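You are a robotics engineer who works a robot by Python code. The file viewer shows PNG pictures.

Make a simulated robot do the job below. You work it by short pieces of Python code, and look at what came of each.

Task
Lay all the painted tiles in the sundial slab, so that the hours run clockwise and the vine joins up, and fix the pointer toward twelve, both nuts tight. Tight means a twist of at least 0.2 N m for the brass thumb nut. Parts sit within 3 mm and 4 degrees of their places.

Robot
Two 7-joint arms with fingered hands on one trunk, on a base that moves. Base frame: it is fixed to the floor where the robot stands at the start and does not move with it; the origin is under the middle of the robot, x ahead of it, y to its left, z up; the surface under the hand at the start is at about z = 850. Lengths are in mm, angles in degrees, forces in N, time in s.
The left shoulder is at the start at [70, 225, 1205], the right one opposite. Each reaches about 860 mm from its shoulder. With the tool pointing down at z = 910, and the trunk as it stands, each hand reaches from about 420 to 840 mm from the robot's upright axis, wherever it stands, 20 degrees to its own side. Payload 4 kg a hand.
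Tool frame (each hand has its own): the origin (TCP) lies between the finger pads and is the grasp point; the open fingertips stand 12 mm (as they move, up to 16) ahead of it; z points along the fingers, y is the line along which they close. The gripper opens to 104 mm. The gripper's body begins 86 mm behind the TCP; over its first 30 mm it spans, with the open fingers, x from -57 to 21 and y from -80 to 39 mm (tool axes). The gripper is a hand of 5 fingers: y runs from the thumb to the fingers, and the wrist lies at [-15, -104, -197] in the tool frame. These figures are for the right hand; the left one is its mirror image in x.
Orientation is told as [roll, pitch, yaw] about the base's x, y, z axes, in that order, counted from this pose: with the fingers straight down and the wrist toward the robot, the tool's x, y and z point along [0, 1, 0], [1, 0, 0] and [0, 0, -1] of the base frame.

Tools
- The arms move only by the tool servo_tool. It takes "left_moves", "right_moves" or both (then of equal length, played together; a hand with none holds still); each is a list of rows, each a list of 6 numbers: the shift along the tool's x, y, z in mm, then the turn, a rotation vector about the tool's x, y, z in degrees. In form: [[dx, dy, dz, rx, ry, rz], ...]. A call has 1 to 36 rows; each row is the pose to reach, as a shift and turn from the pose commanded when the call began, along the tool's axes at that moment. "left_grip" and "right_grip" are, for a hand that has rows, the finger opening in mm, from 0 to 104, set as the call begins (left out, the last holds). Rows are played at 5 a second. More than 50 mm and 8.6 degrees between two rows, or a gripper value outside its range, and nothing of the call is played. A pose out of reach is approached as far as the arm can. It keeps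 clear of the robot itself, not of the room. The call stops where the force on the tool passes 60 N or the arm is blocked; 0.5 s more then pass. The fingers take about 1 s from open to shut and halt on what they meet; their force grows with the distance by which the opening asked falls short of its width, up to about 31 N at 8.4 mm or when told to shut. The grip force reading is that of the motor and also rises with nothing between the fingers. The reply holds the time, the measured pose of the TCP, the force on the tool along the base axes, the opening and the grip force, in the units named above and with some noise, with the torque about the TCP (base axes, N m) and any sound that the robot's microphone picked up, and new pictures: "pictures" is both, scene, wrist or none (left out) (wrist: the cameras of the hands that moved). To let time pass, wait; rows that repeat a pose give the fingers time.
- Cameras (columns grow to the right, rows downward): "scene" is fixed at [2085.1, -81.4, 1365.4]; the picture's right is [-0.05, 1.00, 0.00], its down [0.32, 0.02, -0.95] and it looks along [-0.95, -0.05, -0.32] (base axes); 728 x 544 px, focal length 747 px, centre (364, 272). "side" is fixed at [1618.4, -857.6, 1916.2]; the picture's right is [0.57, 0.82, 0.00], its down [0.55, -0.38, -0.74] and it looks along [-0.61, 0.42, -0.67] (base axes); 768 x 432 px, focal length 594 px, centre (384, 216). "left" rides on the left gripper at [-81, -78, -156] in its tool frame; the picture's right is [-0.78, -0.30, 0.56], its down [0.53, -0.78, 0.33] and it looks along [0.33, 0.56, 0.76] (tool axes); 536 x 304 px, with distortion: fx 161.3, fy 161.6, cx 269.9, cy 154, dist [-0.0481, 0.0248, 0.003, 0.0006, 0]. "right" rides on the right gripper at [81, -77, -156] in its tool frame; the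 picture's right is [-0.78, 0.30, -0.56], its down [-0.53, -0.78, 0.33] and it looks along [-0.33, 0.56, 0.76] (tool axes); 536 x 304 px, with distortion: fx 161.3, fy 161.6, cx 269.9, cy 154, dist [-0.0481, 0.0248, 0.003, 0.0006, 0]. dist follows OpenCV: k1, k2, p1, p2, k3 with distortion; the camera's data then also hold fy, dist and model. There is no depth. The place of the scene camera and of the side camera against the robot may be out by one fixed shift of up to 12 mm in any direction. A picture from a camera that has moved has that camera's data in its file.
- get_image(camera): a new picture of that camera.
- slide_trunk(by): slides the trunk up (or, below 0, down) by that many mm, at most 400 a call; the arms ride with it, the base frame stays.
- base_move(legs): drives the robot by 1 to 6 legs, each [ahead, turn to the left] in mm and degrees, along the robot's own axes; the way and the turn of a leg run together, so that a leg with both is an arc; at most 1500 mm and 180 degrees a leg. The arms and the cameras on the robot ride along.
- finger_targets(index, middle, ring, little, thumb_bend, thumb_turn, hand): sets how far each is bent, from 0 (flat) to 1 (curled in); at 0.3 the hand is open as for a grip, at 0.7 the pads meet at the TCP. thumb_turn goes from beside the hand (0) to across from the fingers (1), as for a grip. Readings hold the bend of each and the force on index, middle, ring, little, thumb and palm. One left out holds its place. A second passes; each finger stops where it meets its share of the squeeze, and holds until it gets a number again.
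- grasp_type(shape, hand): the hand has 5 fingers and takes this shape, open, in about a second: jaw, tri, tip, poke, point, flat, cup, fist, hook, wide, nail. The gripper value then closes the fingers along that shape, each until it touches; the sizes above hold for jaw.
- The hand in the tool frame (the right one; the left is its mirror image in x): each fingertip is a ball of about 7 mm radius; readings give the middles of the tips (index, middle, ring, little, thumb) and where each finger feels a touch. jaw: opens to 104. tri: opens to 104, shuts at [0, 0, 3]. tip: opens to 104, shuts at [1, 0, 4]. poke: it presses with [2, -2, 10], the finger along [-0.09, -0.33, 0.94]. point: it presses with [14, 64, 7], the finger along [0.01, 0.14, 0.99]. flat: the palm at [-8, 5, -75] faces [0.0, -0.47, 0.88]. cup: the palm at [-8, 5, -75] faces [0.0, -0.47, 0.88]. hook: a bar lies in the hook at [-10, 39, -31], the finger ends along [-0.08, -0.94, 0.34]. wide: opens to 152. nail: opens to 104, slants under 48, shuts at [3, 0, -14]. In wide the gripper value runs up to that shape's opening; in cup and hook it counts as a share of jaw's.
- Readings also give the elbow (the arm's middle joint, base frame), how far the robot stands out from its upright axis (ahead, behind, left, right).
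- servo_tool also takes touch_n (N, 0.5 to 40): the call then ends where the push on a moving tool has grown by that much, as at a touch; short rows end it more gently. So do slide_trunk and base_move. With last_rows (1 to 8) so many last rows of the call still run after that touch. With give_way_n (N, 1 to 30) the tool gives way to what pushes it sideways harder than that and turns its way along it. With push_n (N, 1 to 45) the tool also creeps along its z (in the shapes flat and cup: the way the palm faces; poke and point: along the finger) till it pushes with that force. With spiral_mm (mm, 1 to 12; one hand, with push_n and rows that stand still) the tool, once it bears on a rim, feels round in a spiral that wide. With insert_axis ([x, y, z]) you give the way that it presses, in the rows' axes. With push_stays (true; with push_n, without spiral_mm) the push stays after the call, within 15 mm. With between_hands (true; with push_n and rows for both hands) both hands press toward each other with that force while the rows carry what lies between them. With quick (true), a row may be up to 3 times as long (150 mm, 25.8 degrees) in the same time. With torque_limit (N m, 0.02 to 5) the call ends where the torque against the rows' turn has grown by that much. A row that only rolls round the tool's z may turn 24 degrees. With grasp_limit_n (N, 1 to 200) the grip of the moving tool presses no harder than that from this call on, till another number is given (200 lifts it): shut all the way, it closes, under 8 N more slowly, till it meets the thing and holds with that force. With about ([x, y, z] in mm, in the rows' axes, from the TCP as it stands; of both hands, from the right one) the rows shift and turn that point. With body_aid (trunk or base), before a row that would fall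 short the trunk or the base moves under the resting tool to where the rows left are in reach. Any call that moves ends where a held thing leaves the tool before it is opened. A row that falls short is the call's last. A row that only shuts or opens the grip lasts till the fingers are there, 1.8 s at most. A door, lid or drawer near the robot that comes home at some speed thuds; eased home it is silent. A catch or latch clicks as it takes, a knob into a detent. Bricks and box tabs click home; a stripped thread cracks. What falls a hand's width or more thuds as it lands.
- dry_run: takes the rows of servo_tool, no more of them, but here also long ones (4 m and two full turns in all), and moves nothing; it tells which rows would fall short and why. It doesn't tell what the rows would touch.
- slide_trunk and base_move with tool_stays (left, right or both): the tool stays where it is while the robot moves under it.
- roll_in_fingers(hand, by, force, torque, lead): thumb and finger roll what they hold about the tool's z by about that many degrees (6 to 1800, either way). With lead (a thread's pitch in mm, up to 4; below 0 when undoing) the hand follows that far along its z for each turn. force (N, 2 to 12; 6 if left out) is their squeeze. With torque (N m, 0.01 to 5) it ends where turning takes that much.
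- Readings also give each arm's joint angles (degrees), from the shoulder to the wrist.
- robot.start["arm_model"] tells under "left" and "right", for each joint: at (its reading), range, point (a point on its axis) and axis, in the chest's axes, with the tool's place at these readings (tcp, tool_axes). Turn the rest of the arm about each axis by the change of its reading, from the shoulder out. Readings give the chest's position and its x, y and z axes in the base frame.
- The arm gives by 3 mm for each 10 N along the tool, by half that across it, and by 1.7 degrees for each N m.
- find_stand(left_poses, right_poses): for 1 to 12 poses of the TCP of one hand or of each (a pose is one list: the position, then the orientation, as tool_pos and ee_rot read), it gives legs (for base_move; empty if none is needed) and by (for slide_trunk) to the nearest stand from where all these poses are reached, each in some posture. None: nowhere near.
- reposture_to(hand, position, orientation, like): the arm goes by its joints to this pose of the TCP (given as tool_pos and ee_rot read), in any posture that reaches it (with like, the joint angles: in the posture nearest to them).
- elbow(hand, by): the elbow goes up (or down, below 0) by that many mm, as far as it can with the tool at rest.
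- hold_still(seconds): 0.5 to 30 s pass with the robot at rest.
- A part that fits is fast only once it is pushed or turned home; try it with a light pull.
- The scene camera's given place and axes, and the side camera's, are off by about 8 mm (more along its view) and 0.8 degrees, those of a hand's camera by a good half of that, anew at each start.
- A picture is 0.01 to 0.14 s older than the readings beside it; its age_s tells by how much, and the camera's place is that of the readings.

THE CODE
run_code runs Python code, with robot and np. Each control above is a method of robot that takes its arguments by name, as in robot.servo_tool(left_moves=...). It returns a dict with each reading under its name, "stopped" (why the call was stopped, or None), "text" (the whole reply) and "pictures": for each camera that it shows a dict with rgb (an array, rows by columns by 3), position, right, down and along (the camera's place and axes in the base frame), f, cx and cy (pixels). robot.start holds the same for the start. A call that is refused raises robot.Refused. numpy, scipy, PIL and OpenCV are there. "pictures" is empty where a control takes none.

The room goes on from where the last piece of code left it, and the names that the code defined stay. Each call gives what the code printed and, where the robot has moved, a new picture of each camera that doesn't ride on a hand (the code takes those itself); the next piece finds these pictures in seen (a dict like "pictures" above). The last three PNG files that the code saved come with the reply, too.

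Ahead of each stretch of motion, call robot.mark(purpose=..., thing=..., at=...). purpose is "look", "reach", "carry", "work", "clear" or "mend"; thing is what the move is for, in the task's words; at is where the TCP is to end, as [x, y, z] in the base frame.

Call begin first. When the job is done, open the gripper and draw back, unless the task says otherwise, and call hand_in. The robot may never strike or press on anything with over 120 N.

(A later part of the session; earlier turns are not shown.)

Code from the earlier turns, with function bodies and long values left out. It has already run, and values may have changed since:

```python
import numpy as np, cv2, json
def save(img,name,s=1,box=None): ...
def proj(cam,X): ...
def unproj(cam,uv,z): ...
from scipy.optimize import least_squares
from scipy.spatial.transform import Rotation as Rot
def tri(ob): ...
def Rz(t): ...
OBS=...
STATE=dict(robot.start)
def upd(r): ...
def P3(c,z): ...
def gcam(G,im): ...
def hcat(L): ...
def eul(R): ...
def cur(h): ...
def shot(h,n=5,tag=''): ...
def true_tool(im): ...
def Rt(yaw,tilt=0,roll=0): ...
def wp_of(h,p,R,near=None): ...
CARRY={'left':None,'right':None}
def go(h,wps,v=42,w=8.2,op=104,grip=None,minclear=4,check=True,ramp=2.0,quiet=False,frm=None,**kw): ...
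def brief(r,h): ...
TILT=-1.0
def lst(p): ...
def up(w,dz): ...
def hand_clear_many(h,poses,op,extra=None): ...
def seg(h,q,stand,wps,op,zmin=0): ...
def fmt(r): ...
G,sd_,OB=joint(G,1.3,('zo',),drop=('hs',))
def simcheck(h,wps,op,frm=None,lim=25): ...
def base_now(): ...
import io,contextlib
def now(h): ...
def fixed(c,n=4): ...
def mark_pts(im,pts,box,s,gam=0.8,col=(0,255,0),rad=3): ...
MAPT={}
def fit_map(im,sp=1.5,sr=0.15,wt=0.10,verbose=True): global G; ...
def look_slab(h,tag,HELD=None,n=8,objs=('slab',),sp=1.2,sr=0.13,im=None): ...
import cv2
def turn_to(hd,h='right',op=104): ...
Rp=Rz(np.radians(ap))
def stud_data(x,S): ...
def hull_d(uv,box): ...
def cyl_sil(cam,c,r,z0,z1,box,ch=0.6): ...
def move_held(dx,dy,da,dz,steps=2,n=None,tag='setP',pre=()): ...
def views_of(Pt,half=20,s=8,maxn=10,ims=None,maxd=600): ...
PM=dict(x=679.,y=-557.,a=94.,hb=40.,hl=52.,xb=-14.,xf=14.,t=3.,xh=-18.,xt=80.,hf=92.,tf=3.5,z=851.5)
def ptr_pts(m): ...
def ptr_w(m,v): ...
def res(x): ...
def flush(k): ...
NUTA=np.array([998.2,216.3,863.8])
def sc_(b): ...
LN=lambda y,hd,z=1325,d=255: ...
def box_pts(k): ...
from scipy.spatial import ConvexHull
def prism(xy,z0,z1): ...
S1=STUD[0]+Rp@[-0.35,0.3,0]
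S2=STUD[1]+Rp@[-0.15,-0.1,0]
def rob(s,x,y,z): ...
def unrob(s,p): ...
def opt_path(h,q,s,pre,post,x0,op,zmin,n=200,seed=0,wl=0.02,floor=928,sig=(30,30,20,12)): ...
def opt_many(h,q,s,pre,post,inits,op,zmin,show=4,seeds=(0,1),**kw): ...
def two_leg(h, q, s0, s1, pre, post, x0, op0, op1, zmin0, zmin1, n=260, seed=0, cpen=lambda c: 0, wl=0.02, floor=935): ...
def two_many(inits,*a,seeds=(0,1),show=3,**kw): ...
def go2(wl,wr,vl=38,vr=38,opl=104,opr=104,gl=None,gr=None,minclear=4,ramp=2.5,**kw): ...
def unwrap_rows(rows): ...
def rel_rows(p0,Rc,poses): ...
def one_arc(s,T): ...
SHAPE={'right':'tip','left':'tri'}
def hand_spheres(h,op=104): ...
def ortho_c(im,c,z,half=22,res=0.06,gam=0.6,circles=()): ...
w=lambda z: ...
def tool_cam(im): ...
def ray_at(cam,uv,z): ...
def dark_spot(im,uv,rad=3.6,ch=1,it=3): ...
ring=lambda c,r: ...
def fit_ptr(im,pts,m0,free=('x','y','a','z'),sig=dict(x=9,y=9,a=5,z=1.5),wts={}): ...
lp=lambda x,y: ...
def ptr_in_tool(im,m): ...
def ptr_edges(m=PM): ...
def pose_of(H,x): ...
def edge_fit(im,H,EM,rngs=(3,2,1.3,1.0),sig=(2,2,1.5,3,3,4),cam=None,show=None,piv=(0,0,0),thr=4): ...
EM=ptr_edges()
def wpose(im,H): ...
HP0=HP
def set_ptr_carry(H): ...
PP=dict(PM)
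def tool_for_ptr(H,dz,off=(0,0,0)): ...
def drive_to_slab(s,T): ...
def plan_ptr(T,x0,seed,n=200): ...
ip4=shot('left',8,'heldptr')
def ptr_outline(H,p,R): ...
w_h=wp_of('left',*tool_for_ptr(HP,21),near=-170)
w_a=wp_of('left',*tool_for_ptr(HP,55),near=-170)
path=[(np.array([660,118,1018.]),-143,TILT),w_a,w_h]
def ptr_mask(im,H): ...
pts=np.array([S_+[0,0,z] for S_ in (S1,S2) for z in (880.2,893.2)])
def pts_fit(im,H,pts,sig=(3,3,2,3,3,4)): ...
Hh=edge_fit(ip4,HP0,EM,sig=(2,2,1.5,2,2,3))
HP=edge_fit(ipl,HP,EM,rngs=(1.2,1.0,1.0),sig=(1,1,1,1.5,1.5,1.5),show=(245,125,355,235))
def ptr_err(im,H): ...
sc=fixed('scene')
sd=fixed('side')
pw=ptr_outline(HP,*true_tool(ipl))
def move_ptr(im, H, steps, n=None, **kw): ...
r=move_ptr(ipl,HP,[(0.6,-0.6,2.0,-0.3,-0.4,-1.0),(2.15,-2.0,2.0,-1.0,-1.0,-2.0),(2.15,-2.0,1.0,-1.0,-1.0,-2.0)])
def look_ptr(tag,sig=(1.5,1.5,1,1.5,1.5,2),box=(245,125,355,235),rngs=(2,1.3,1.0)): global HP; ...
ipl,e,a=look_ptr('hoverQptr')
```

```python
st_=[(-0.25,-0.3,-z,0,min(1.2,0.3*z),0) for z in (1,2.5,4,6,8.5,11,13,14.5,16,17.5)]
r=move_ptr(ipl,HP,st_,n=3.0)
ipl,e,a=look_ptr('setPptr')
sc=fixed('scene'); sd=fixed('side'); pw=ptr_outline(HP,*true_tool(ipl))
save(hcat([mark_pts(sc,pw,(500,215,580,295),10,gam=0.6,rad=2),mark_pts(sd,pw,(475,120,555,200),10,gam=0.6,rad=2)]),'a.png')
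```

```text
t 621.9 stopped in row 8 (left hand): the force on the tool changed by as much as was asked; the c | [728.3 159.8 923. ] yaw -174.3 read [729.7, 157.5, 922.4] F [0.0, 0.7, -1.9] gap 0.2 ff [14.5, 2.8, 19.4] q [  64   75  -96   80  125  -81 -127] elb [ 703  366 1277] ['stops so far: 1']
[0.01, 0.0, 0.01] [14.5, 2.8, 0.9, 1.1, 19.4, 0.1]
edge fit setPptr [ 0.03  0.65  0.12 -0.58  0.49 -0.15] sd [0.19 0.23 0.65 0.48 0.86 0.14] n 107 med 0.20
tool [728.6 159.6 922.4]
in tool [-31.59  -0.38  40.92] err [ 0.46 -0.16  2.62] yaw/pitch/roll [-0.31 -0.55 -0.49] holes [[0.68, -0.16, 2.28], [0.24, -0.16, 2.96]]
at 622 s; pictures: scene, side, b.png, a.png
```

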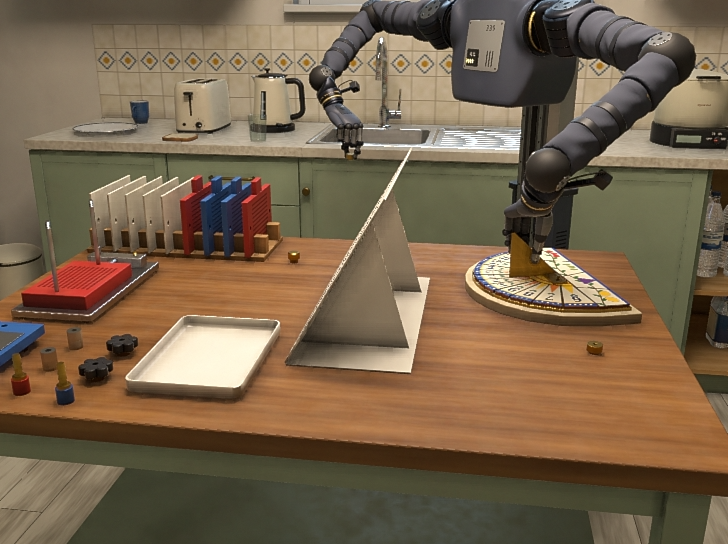

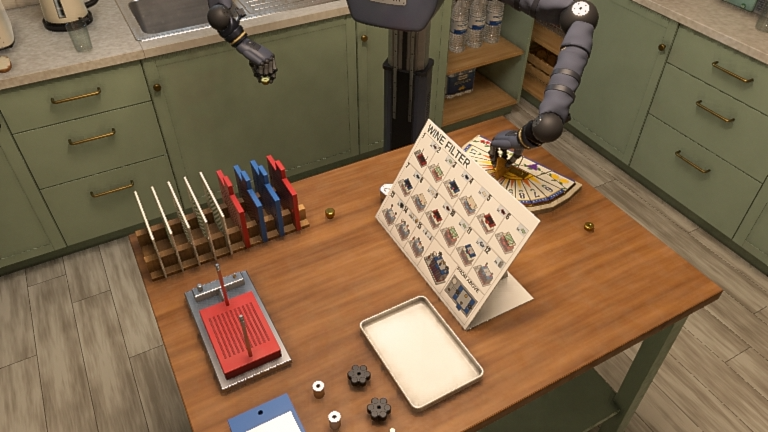

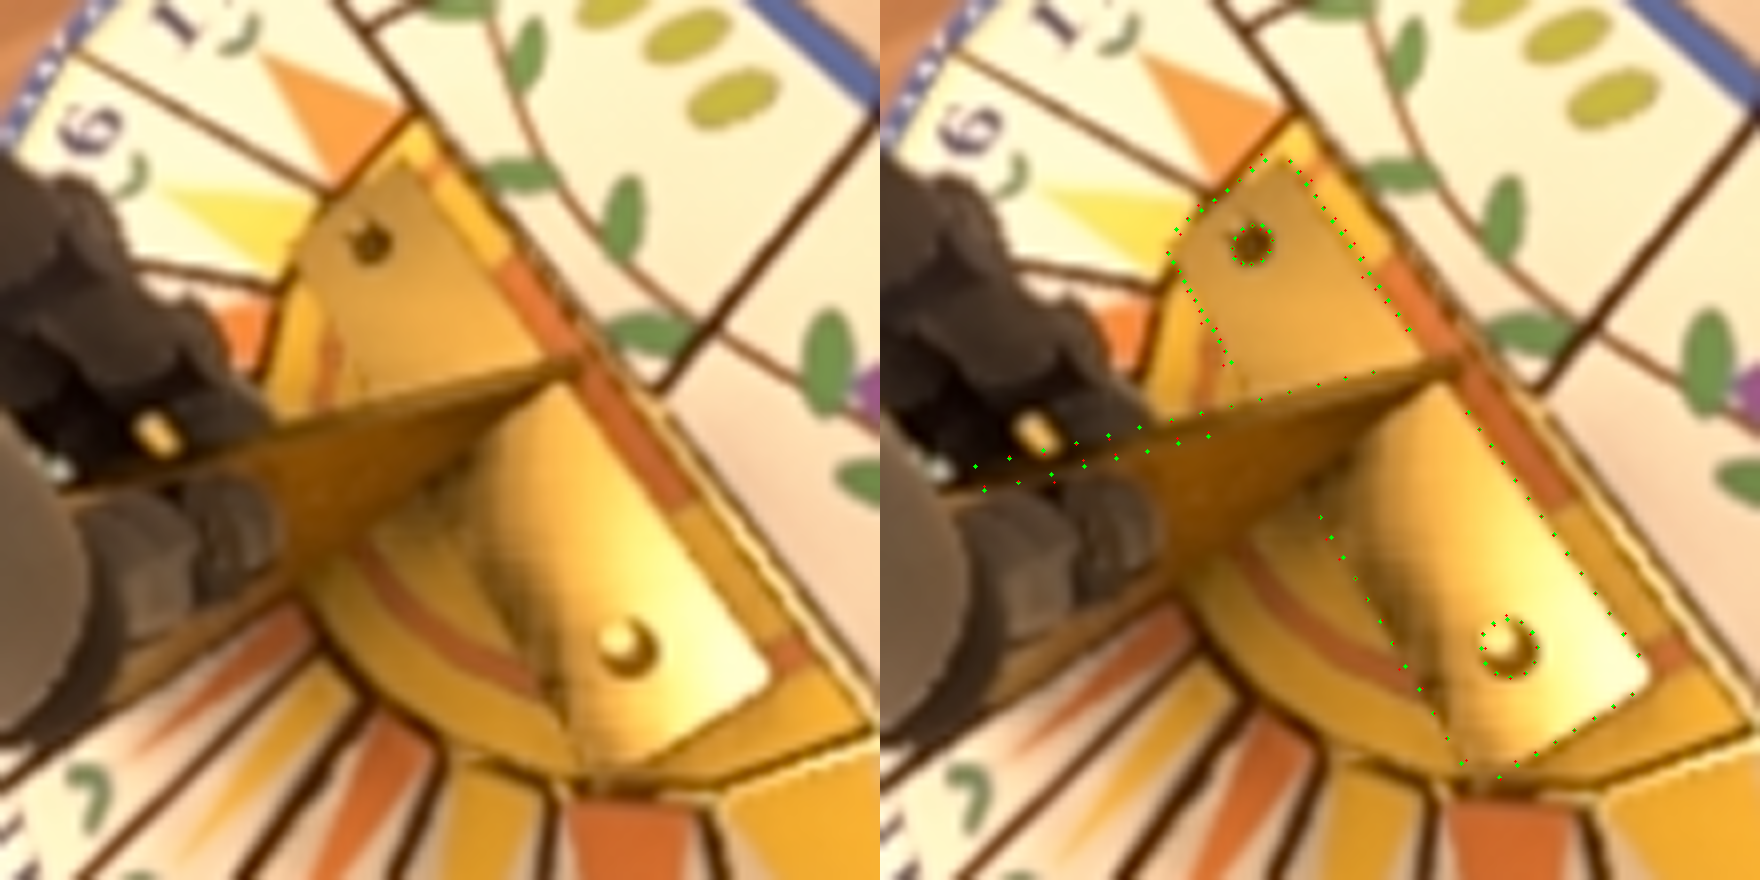

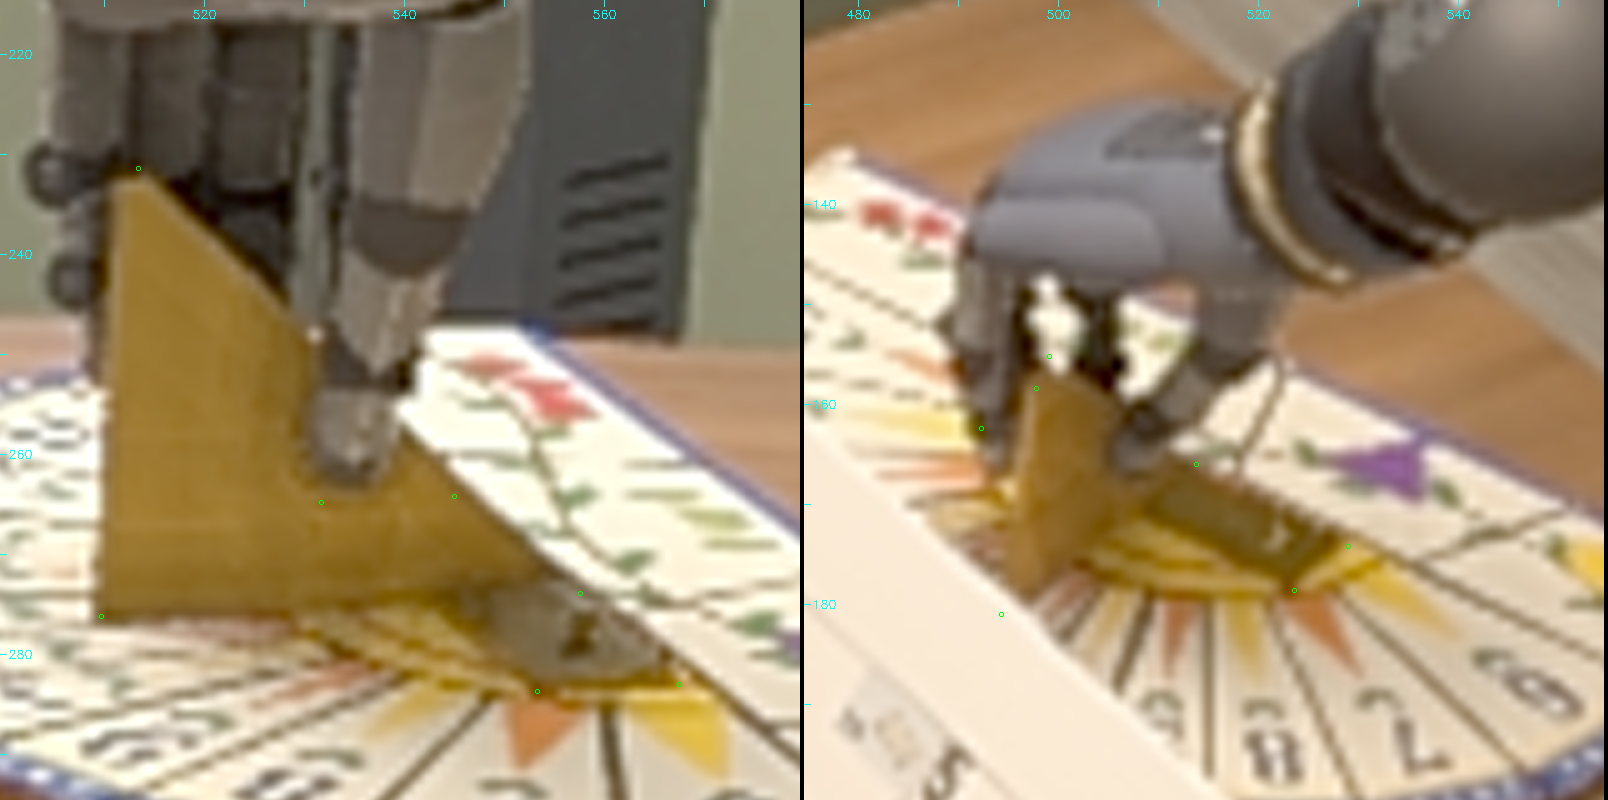

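```python
robot.mark(purpose='clear',thing='pointer',at=lst(cur('left')[0]+[0,0,70]))
r=upd(robot.servo_tool(left_moves=[[0,0,0.8,0,0,0]]*2,left_grip=32)); brief(r,'left'); print(r.get('left_touch'))
CARRY['left']=None
p,R=true_tool(ipl); Rw=Rz(np.radians(PP['a'])); HP=(R.T@(np.array([PP['x'],PP['y'],PP['z']+0.8])-p),R.T@Rw)
ipl,e,a=look_ptr('relptr',sig=(1.5,1.5,1.5,1.5,1.5,2))
sc=fixed('scene'); sd=fixed('side'); pw=ptr_outline(HP,*true_tool(ipl))
save(hcat([mark_pts(sc,pw,(500,215,580,295),10,gam=0.6,rad=2),mark_pts(sd,pw,(475,120,555,200),10,gam=0.6,rad=2)]),'a.png')
```

```text
t 623.5  | [727.  158.8 922.1] yaw -174.3 read [730.3, 157.5, 920.4] F [-0.6, -0.3, -0.5] gap 33.2 ff [0.0, 0.0, 0.0] q [  64   74  -96   80  125  -81 -127] elb [ 705  365 1276] ['stops so far: 1']
None
edge fit relptr [ 0.12  0.07 -3.37 -0.29 -0.04 -0.37] sd [0.22 0.26 0.78 0.54 0.92 0.16] n 107 med 0.23
tool [728.5 159.5 921.4]
in tool [-31.88  -0.54  39.37] err [0.35 0.05 3.19] yaw/pitch/roll [-0.37 -0.02 -0.29] holes [[0.61, 0.05, 2.98], [0.08, 0.05, 3.39]]
at 624 s; pictures: scene, side, b.png, a.png
```

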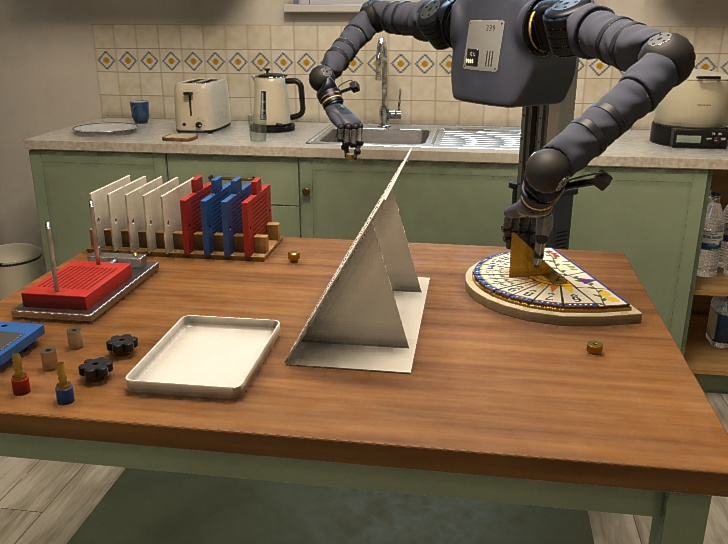

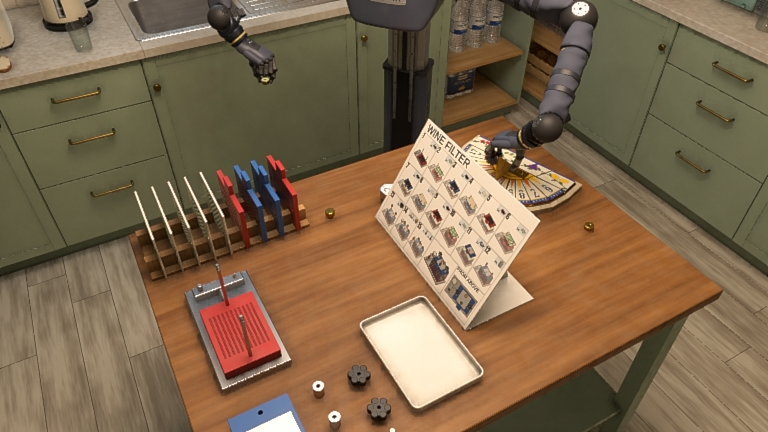

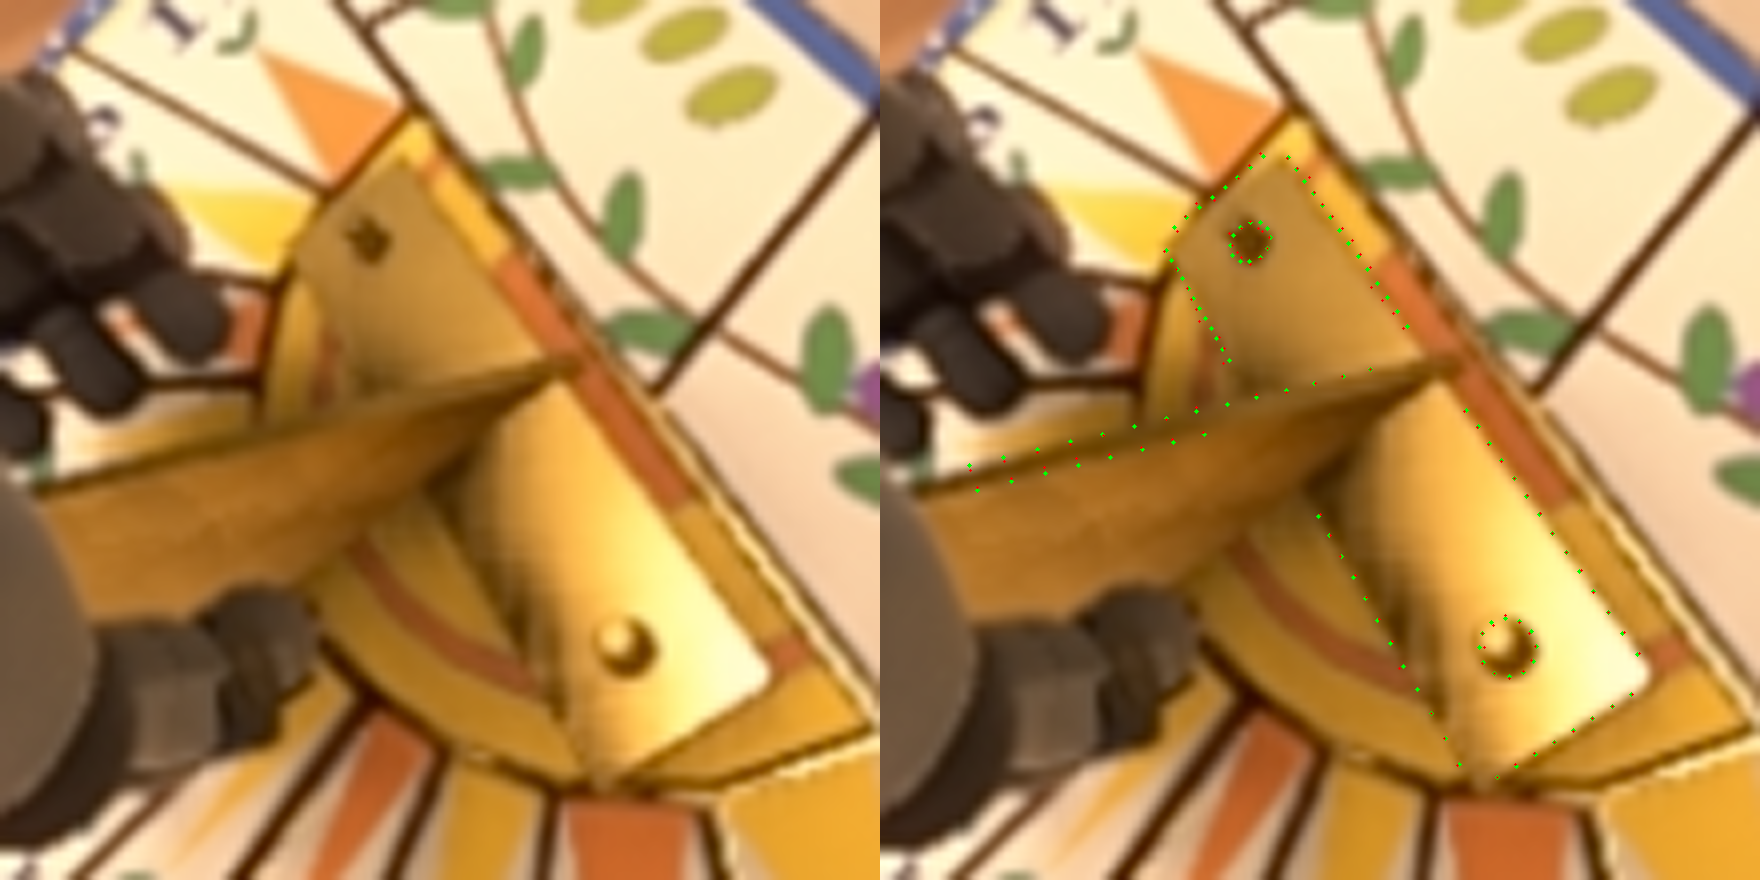

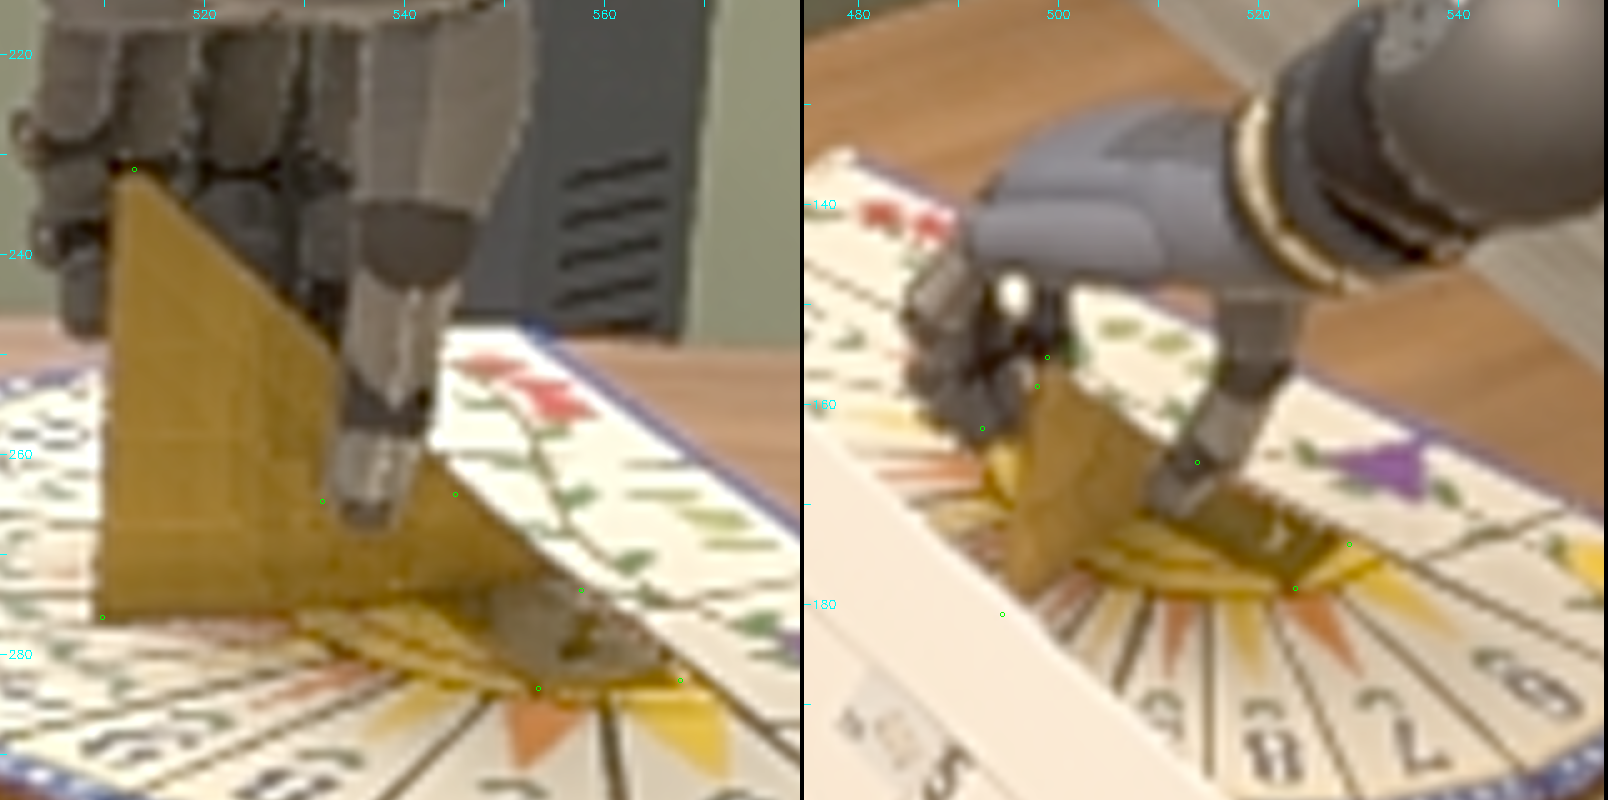

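```python
PP0=dict(PP); Pf=np.array([ptr_w(PP,(x,y,z)) for x,z in ((PM['xh'],0),(PM['xh'],2),(PM['xt']+0.5,0),(PM['xt']+0.5,PM['hf']+2)) for y in (-2.5,2.5)])
OBS['ptr']=np.unique(np.round(ConvexHull(Pf).equations,6),axis=0)
SHAPE['left']='tip'
for yaw in (60,30,0,-30,-60,-80,-95): print(yaw,hand_clear_many('left',[(S1+[0,0,894],Rt(yaw,0))],34)[0].round(1) if False else np.round((lambda S,pw:((pw@OBS['ptr'][:,:3].T+OBS['ptr'][:,3]).max(1)-S[:,3]).min())(hand_spheres('left',34),S1+[0,0,894]+hand_spheres('left',34)[:,:3]@Rt(yaw,0).T),1),end='; ')
print()
for yaw in (170,150,130,110,90,75,60): print(yaw,np.round((lambda S,pw:((pw@OBS['ptr'][:,:3].T+OBS['ptr'][:,3]).max(1)-S[:,3]).min())(hand_spheres('right',34),S2+[0,0,894]+hand_spheres('right',34)[:,:3]@Rt(yaw,0).T),1),end='; ')
print()
SHAPE['left']='jaw'; hL,qL,s,wL=now('left')
for yA in (-60,-35,-10):
    wA=(NUTA+[0,0,30],yA,TILT); p_=[wL,up(wL,68),(np.array([800,200,1000.]),-135,TILT),(NUTA+[-25,0,85],yA-8,TILT),wA]
    q1,r1=seg('left',np.array(qL),s,p_,38,990); print(yA,fmt(r1))
    for y1 in (20,0):
        q2,r2=seg('left',q1,s,[wA,up(wA,45),(S1+[25,15,945],y1,TILT),(S1+[0,0,905],y1,TILT),(S1+[0,0,900],y1-80,TILT)],24,935); print('     ',y1,fmt(r2))
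```

```text
60 5.4; 30 6.8; 0 6.3; -30 12.1; -60 22.2; -80 13.4; -95 4.5; 
170 5.9; 150 3.5; 130 9.8; 110 20.0; 90 16.4; 75 8.7; 60 1.6; 
-60 m1(J5) arm 149 table hand 25 ptr body 310 err 1 dq 5 n 16 q [53, 74, -95, 43, 163, -36, -78]
      20 m4(J5) arm 155 table hand 33 ptr body 239 err 1 dq 29 n 20 q [59, 100, -112, 110, -2, -8, 84]
      0 m4(J5) arm 155 table hand 38 stud1 body 247 err 1 dq 34 n 18 q [36, 98, -89, 103, -6, 10, 76]
-35 m22(J5) arm 149 table hand 25 ptr body 309 err 1 dq 11 n 18 q [55, 80, -97, 61, 120, -14, -17]
      20 m29(J4) arm 155 table hand 34 ptr body 239 err 1 dq 27 n 18 q [56, 99, -109, 110, -5, -8, 87]
      0 m28(J4) arm 155 table hand 38 stud1 body 246 err 1 dq 25 n 17 q [38, 98, -91, 103, -9, 10, 78]
-10 m23(J5) arm 149 table hand 25 ptr body 309 err 1 dq 18 n 20 q [47, 80, -84, 69, 52, -27, 67]
      20 m29(J4) arm 155 table hand 38 stud1 body 239 err 1 dq 10 n 17 q [40, 99, -95, 110, -20, -9, 105]
      0 m28(J4) arm 155 table hand 38 stud1 body 246 err 1 dq 8 n 17 q [63, 99, -113, 103, -29, 12, 96]
at 624 s; pictures: none, as the robot has not moved
```

```python
yA=-22; wA=(NUTA+[0,0,32],yA,TILT); path=[up(wL,68),(np.array([800,200,1000.]),-130,TILT),(NUTA+[-25,0,85],yA-8,TILT),wA]
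print(fmt(simcheck('left',path,34)))
robot.mark(purpose='reach',thing='brass thumb nut',at=lst(NUTA-[0,0,1.5]))
r=go('left',path,v=38,ramp=2.5,op=34,minclear=2)
r=upd(robot.grasp_type(shape='tip',hand='left')); SHAPE['left']='tip'; print(r['left_fingertips'],r['right_finger forces'])
ia=shot('left',8,'hovernutA'); cam=gcam(G,ia); uv0=proj(cam,NUTA); uv=dark_spot(ia,uv0); cA=unproj(cam,uv,863.8); print(uv0,uv,cA,true_tool(ia)[0])
save(hcat([mark_pts(ia,np.array([cA]),(int(uv[0])-25,int(uv[1])-25,int(uv[0])+25,int(uv[1])+25),14,gam=0.7),ortho_c(ia,cA,863.8,half=21,circles=[(cA,12),(cA,3)])]),'a.png')
```

```text
m23(J5) arm 151 table hand 8 ptr body 312 err 1 dq 15 n 19 q [50, 80, -89, 65, 72, -17, 39]
rows 23 clear (8.0, 'ptr', 0.0) t 628.5  | [1002.1  215.   895.9] yaw -21.9 read [1001.6, 215.2, 894.6] F [-0.2, -0.8, 0.4] gap 33.0 ff [0.0, 0.0, 0.0] q [ 53  80 -93  64  76 -17  37] elb [ 695  394 1276] ['stops so far: 1']
[[-0.1, 55.5, 4.5], [9.4, -3.3, -43.0], [25.6, -7.7, -52.0], [37.0, -8.3, -56.5], [-0.1, -58.9, 1.8]] [7.3, 0.1, 0.1, 0.0, 7.5, 0.1]
[283.51581953 191.33571498] [283.49769677 190.10034436] [999.33689464 215.23147071 863.8       ] [1002.10877779  214.91801034  896.00382989]
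at 631 s; pictures: scene, side, a.png
```

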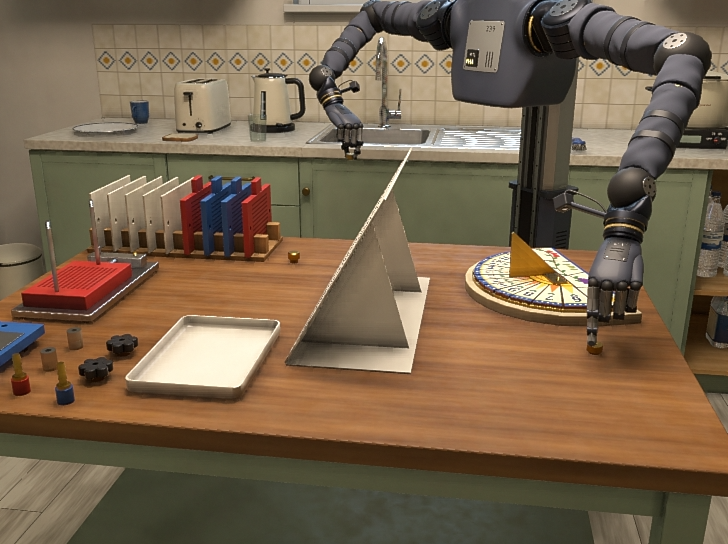

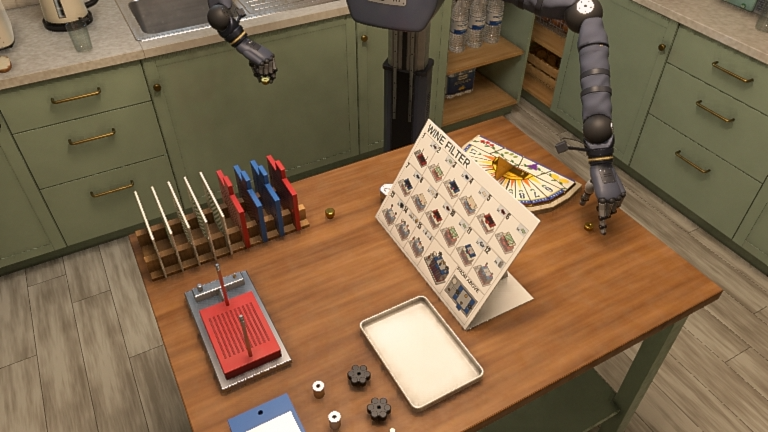

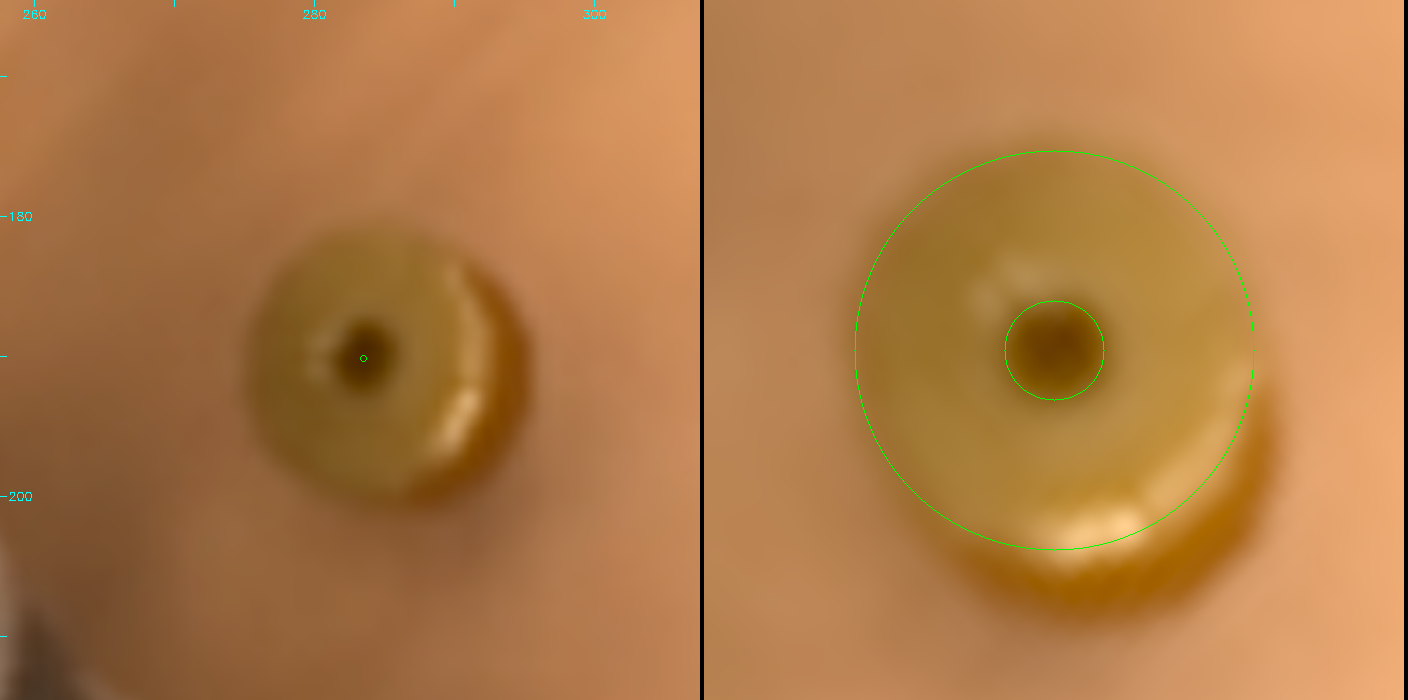

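```python
h='left'; cA=cA+[-0.3,0.2,0]; w=lambda z:(P3(cA[:2],z),yA,TILT)
r=go(h,[w(880),w(858.5)],v=4.6,ramp=1.3,touch_n=2.0,frm=true_tool(ia),op=38,grip=38,minclear=-2,check=False)
print(r.get('left_touch'),r['left_fingertips'])
ia2=shot(h,8,'downnutA'); tc=tool_cam(ia2); uv=dark_spot(ia2,proj(gcam(G,ia2),cA)); print(uv,[np.round(ray_at(tc,uv,z),2).tolist() for z in (-3,-2,-1)])
save(mark_pts(ia2,np.array([cA]),(225,150,315,230),11,gam=0.6),'a.png')
```

```text
rows 9 clear (105.4, 'stud1', 0.83) t 635.2 stopped in row 9 (left hand): the force on the tool changed by as much as was asked; the c | [997.6 216.5 864. ] yaw -21.9 read [999.0, 215.9, 861.2] F [0.7, -0.4, -0.3] gap 39.2 ff [0.0, 0.0, 0.3] q [ 50  76 -93  60  74 -14  39] elb [ 695  384 1259] ['stops so far: 1']
[None, None, None, None, [-4.0, -30.3, 11.4]] [[0.2, 25.9, 4.2], [9.7, -3.5, -46.7], [24.2, -7.2, -55.2], [36.0, -7.6, -61.5], [0.0, -26.3, 3.9]]
[267.79858692 181.91441797] [[-1.6, -0.12, -3.0], [-1.07, 0.4, -2.0], [-0.54, 0.93, -1.0]]
at 635 s; pictures: scene, side, a.png
```

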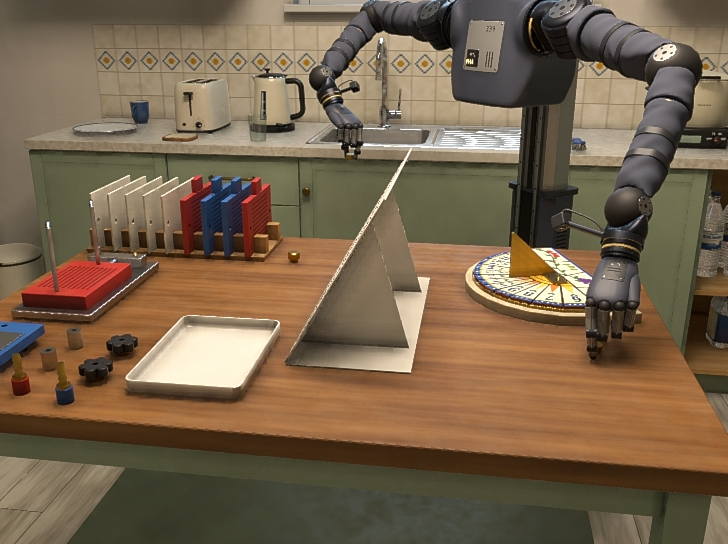

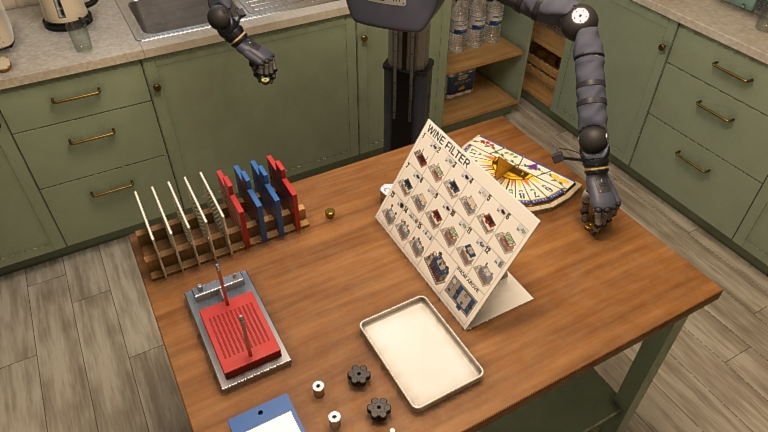

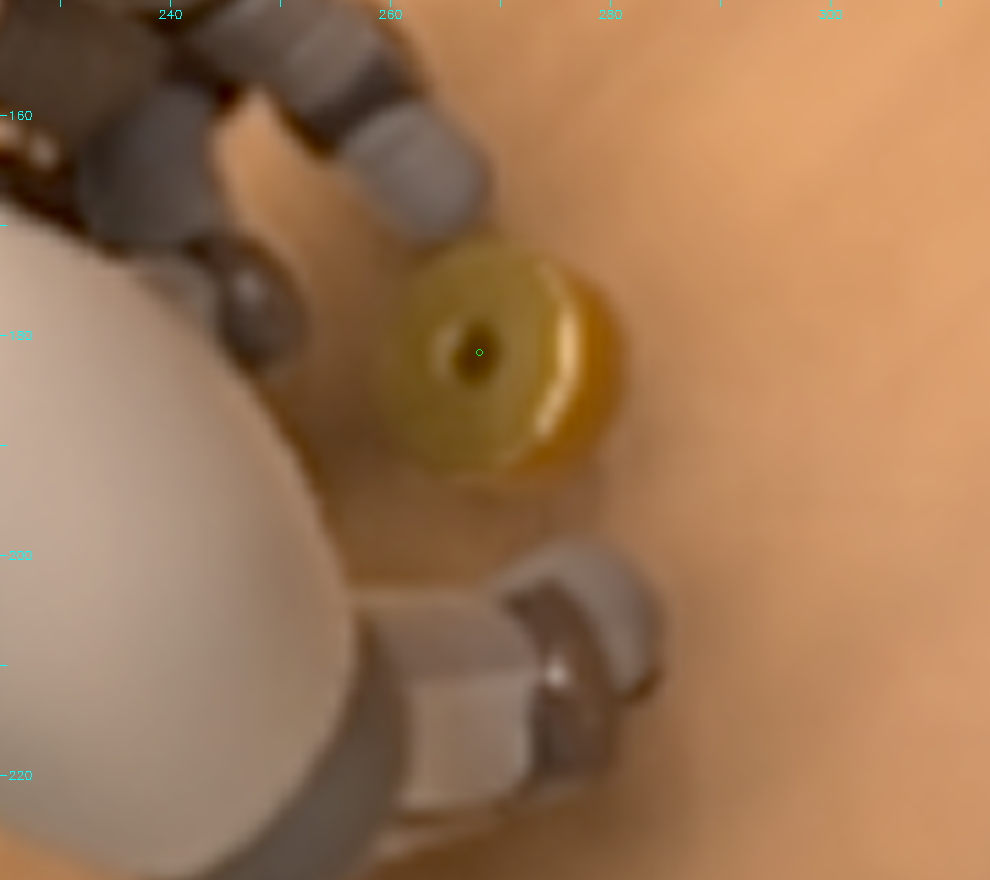

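```python
r=upd(robot.servo_tool(left_moves=[[0,0.3,-0.4,0,0,0]]*3,left_grip=14,grasp_limit_n=9)); brief(r,'left'); print(r.get('left_touch'),r['left_fingertips'])
ia3=shot(h,8,'closednutA'); tc=tool_cam(ia3); uvA0=dark_spot(ia3,uv); print(uvA0,[np.round(ray_at(tc,uvA0,z),2).tolist() for z in (-3,-2,-1)])
assert r['left_finger forces'][4]>5
hL,qL,s,wL=now('left'); y1=12
path=[up(wL,40),(S1+[70,20,942],0,TILT),(S1+[4,1,928],y1,TILT),(S1+[0,0,911],y1,TILT)]
print(fmt(simcheck('left',path,24)))
robot.mark(purpose='carry',thing='brass thumb nut',at=lst(S1+[0,0,902]))
r=go('left',path,v=34,ramp=3,op=24,minclear=2); print(r.get('left_touch'),r['left_fingertips'])
def ptr_mask_w(im):
    cam=gcam(G,im); m=im['mask0']
    for P in ([[x,y,z] for x in (PM['xb'],PM['xf']) for y in (-PM['hl'],PM['hl']) for z in (0,5)],[[x,y,z] for x,z in ((PM['xh'],0),(PM['xt'],0),(PM['xt'],PM['hf']+3)) for y in (-2,2)]):
        uv=np.array(proj(cam,np.array([ptr_w(PP,v) for v in P]))); t=np.zeros_like(m); cv2.fillConvexPoly(t,cv2.convexHull(np.round(uv).astype(np.int32)),1); m|=cv2.dilate(t,np.ones((7,7),np.uint8))
def look_nut(h,tag,quiet=True):
    im=shot(h,8,tag); im['mask0']=im['mask'].copy(); ptr_mask_w(im); u,v=proj(tool_cam(im),np.array([0,0,4.])); cv2.circle(im['mask0'],(int(u),int(v)),17,1,-1)
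    buf=io.StringIO()
    with contextlib.redirect_stdout(buf): look_slab(h,tag,None,im=im)
    t=buf.getvalue(); print(t[t.rfind('strips'):] if quiet else t,end=''); return im
ia4=look_nut('left','hoverPnutA',quiet=False)
tc=tool_cam(ia4); uvA=dark_spot(ia4,uvA0); print(uvA,[np.round(ray_at(tc,uvA,z),2).tolist() for z in (-3,-2,-1)])
save(mark_pts(ia4,np.array([S1+[0,0,893],S2+[0,0,893]]),(215,140,345,280),8,gam=0.8),'a.png')
```

```text
t 636.7  | [997.6 216.3 863.7] yaw -21.9 read [999.0, 215.7, 860.9] F [0.0, 0.7, 0.7] gap 22.7 ff [6.7, 0.0, 6.8] q [ 50  76 -93  60  74 -13  39] elb [ 696  384 1258] ['stops so far: 1']
[[-2.0, 10.8, 2.9], None, None, None, [1.1, -12.6, 2.3]] [[-1.3, 15.4, 3.6], [9.6, -3.5, -55.1], [23.8, -6.5, -62.3], [35.4, -8.5, -68.5], [-0.3, -17.7, 1.5]]
[268.12210254 182.87530374] [[-1.61, -1.34, -3.0], [-1.08, -0.83, -2.0], [-0.55, -0.31, -1.0]]
m28(J4) arm 137 table hand 126 stud1 body 239 err 1 dq 13 n 9 q [50, 88, -97, 122, 22, -73, 129]
rows 12 clear (7.7, 'stud1', 0.97) t 639.5  | [761.8 202.1 908.1] yaw 11.7 read [761.6, 201.6, 908.2] F [-0.4, 0.7, -0.3] gap 22.7 ff [6.7, 0.1, 6.6] q [ 45  88 -93 122  21 -72 130] elb [ 677  436 1303] ['stops so far: 1']
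[[-2.1, 11.3, 3.1], None, None, None, [0.4, -13.0, 2.1]] [[-1.3, 15.4, 3.6], [9.0, -1.1, -57.6], [24.5, -5.3, -66.0], [36.8, -4.1, -69.5], [-0.3, -17.7, 1.5]]
pose fit hoverPnutA n 42 rms 0.04 tool [761.2 201.8 908.7] [-0.46 -1.22 11.7 ] shift [-0.6 -0.3  0.6] sd [0.55 0.59 0.34 0.11 0.12 0.12]
map fit hoverPnutA {'lemon': (1254, np.float64(0.0)), 7: (3296, np.float64(0.92)), 9: (1590, np.float64(0.97)), 10: (1308, np.float64(0.95)), 11: (1262, np.float64(0.97)), 12: (1475, np.float64(0.96)), 13: (1881, np.float64(0.93)), 14: (2209, np.float64(0.88)), 6: (2743, np.float64(0.92)), 8: (2849, np.float64(0.95)), 15: (1537, np.float64(0.91)), 'olive': (3663, np.float64(0.95)), 16: (571, np.float64(0.92))} strips 42 0.10 tool [760.9 201.3 908.5] [-0.38 -1.31 11.53] sd [0.29 0.26 0.14 0.07 0.08 0.05]
[268.49756831 183.16958225] [[-1.94, -1.89, -3.0], [-1.41, -1.38, -2.0], [-0.88, -0.87, -1.0]]
at 640 s; pictures: scene, side, a.png
```

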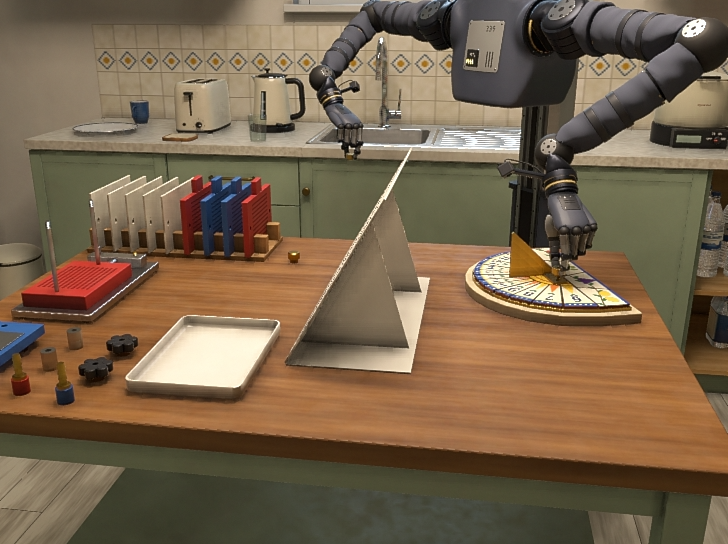

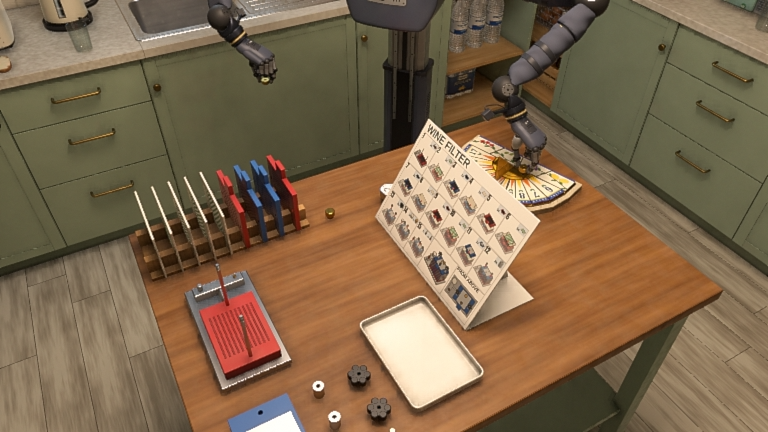

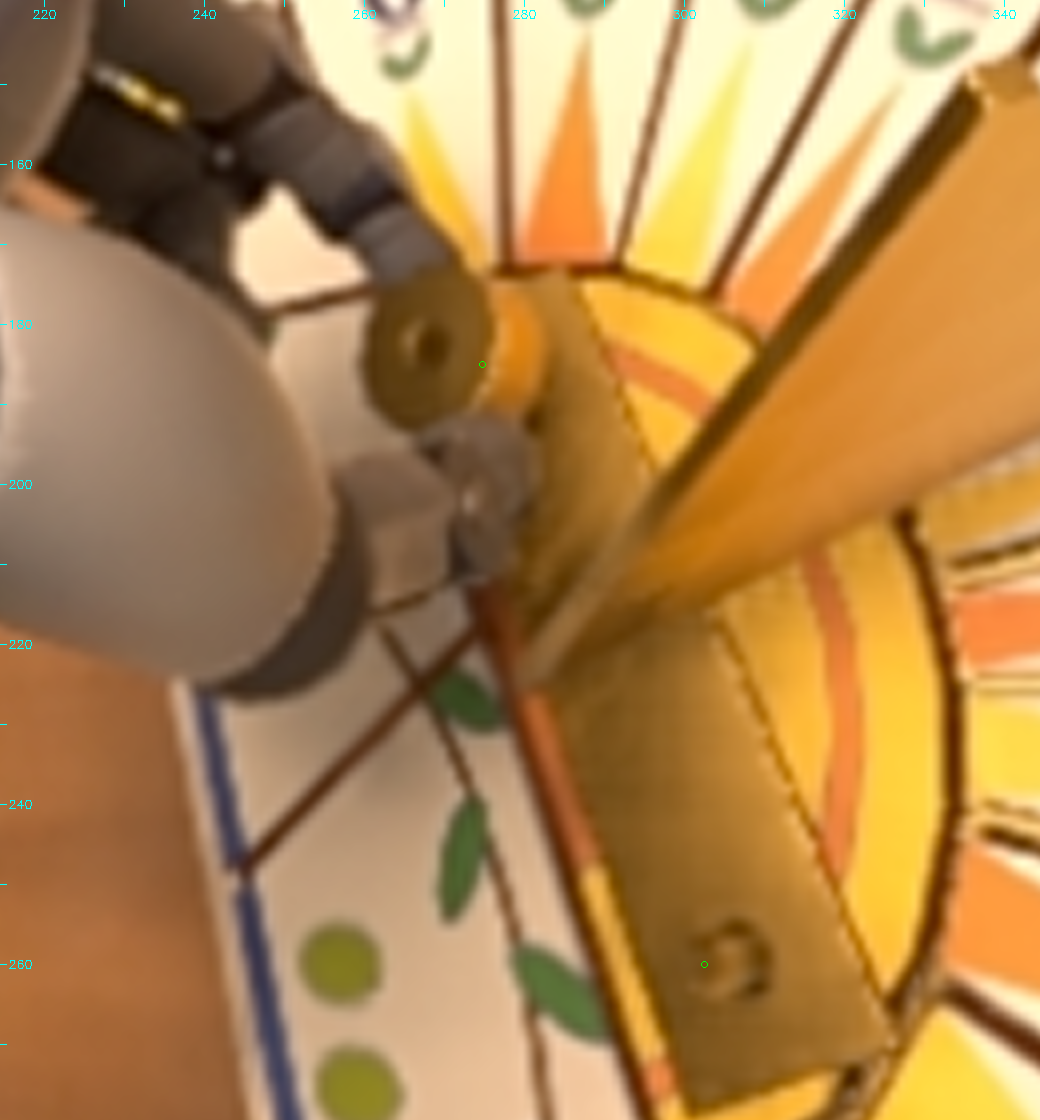

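```python
def refit_map(im,drop):
    keep=dict(MAPT)
    for k in drop: MAPT.pop(k)
    try: fit_map(im)
    finally: MAPT.clear(); MAPT.update(keep)
refit_map(ia4,['lemon'])
cA_,cB_=gcam(G,ipl),gcam(G,ia4)
for n,(a_,b_) in dict(bN=((295.3,144.2),(300.6,279.2)),fN=((281.2,155.6),(326.4,270)),fP=((319.3,222.3),(284.6,172.8))).items():
    p,e=tri([(cA_,np.array(a_)),(cB_,np.array(b_))]); print(n,np.round(Rp.T@(p-[PP['x'],PP['y'],880.2]),2),np.round(e,1).tolist())
def nut_err(h,im,S,c):
    p,R=true_tool(im); b=p+R@np.array(c); return b-P3(S[:2],0)
NA=np.array([-0.6,-1.0,11.5]); e=nut_err('left',ia4,S1,NA); print('nut bottom',np.round(e,2),eul(true_tool(ia4)[1]))
th=np.linspace(0,2*np.pi,20,endpoint=False); p,R=true_tool(ia4)
pts=np.vstack([np.c_[NA[0]+12.4*np.cos(th),NA[1]+0.2*(z<5)+12.4*np.sin(th),np.full(20,z)] for z in (-0.3,11)])
sc=fixed('scene')
save(hcat([mark_pts(ia4,p+pts@R.T,(248,162,293,207),16,gam=0.8,rad=2),mark_pts(sc,np.array([S1+[0,0,893],S1+[0,0,883],p+R@NA]),(535,250,580,295),16,gam=0.8,rad=2)]),'a.png')
```

```text
map fit hoverPnutA {7: (3294, np.float64(0.92)), 9: (1645, np.float64(0.97)), 10: (1299, np.float64(0.95)), 11: (1257, np.float64(0.97)), 12: (1439, np.float64(0.96)), 13: (1881, np.float64(0.93)), 14: (2209, np.float64(0.88)), 6: (2674, np.float64(0.92)), 8: (2849, np.float64(0.95)), 15: (1578, np.float64(0.92)), 'olive': (3679, np.float64(0.95)), 16: (579, np.float64(0.92))} strips 42 0.10 tool [760.8 201.3 908.5] [-0.38 -1.31 11.54] sd [0.3  0.26 0.14 0.07 0.08 0.05]
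bN [-13.5  -53.38   2.13] [[0.0, -0.3], [0.3, -0.5]]
fN [ 13.62 -53.78   0.74] [[0.0, -0.1], [0.1, -0.2]]
fP [14.14 52.02  3.74] [[-0.1, 0.2], [-0.1, 0.1]]
nut bottom [ -1.83  -1.4  896.98] [-0.38 -1.31 11.54]
at 640 s; pictures: a.png
```

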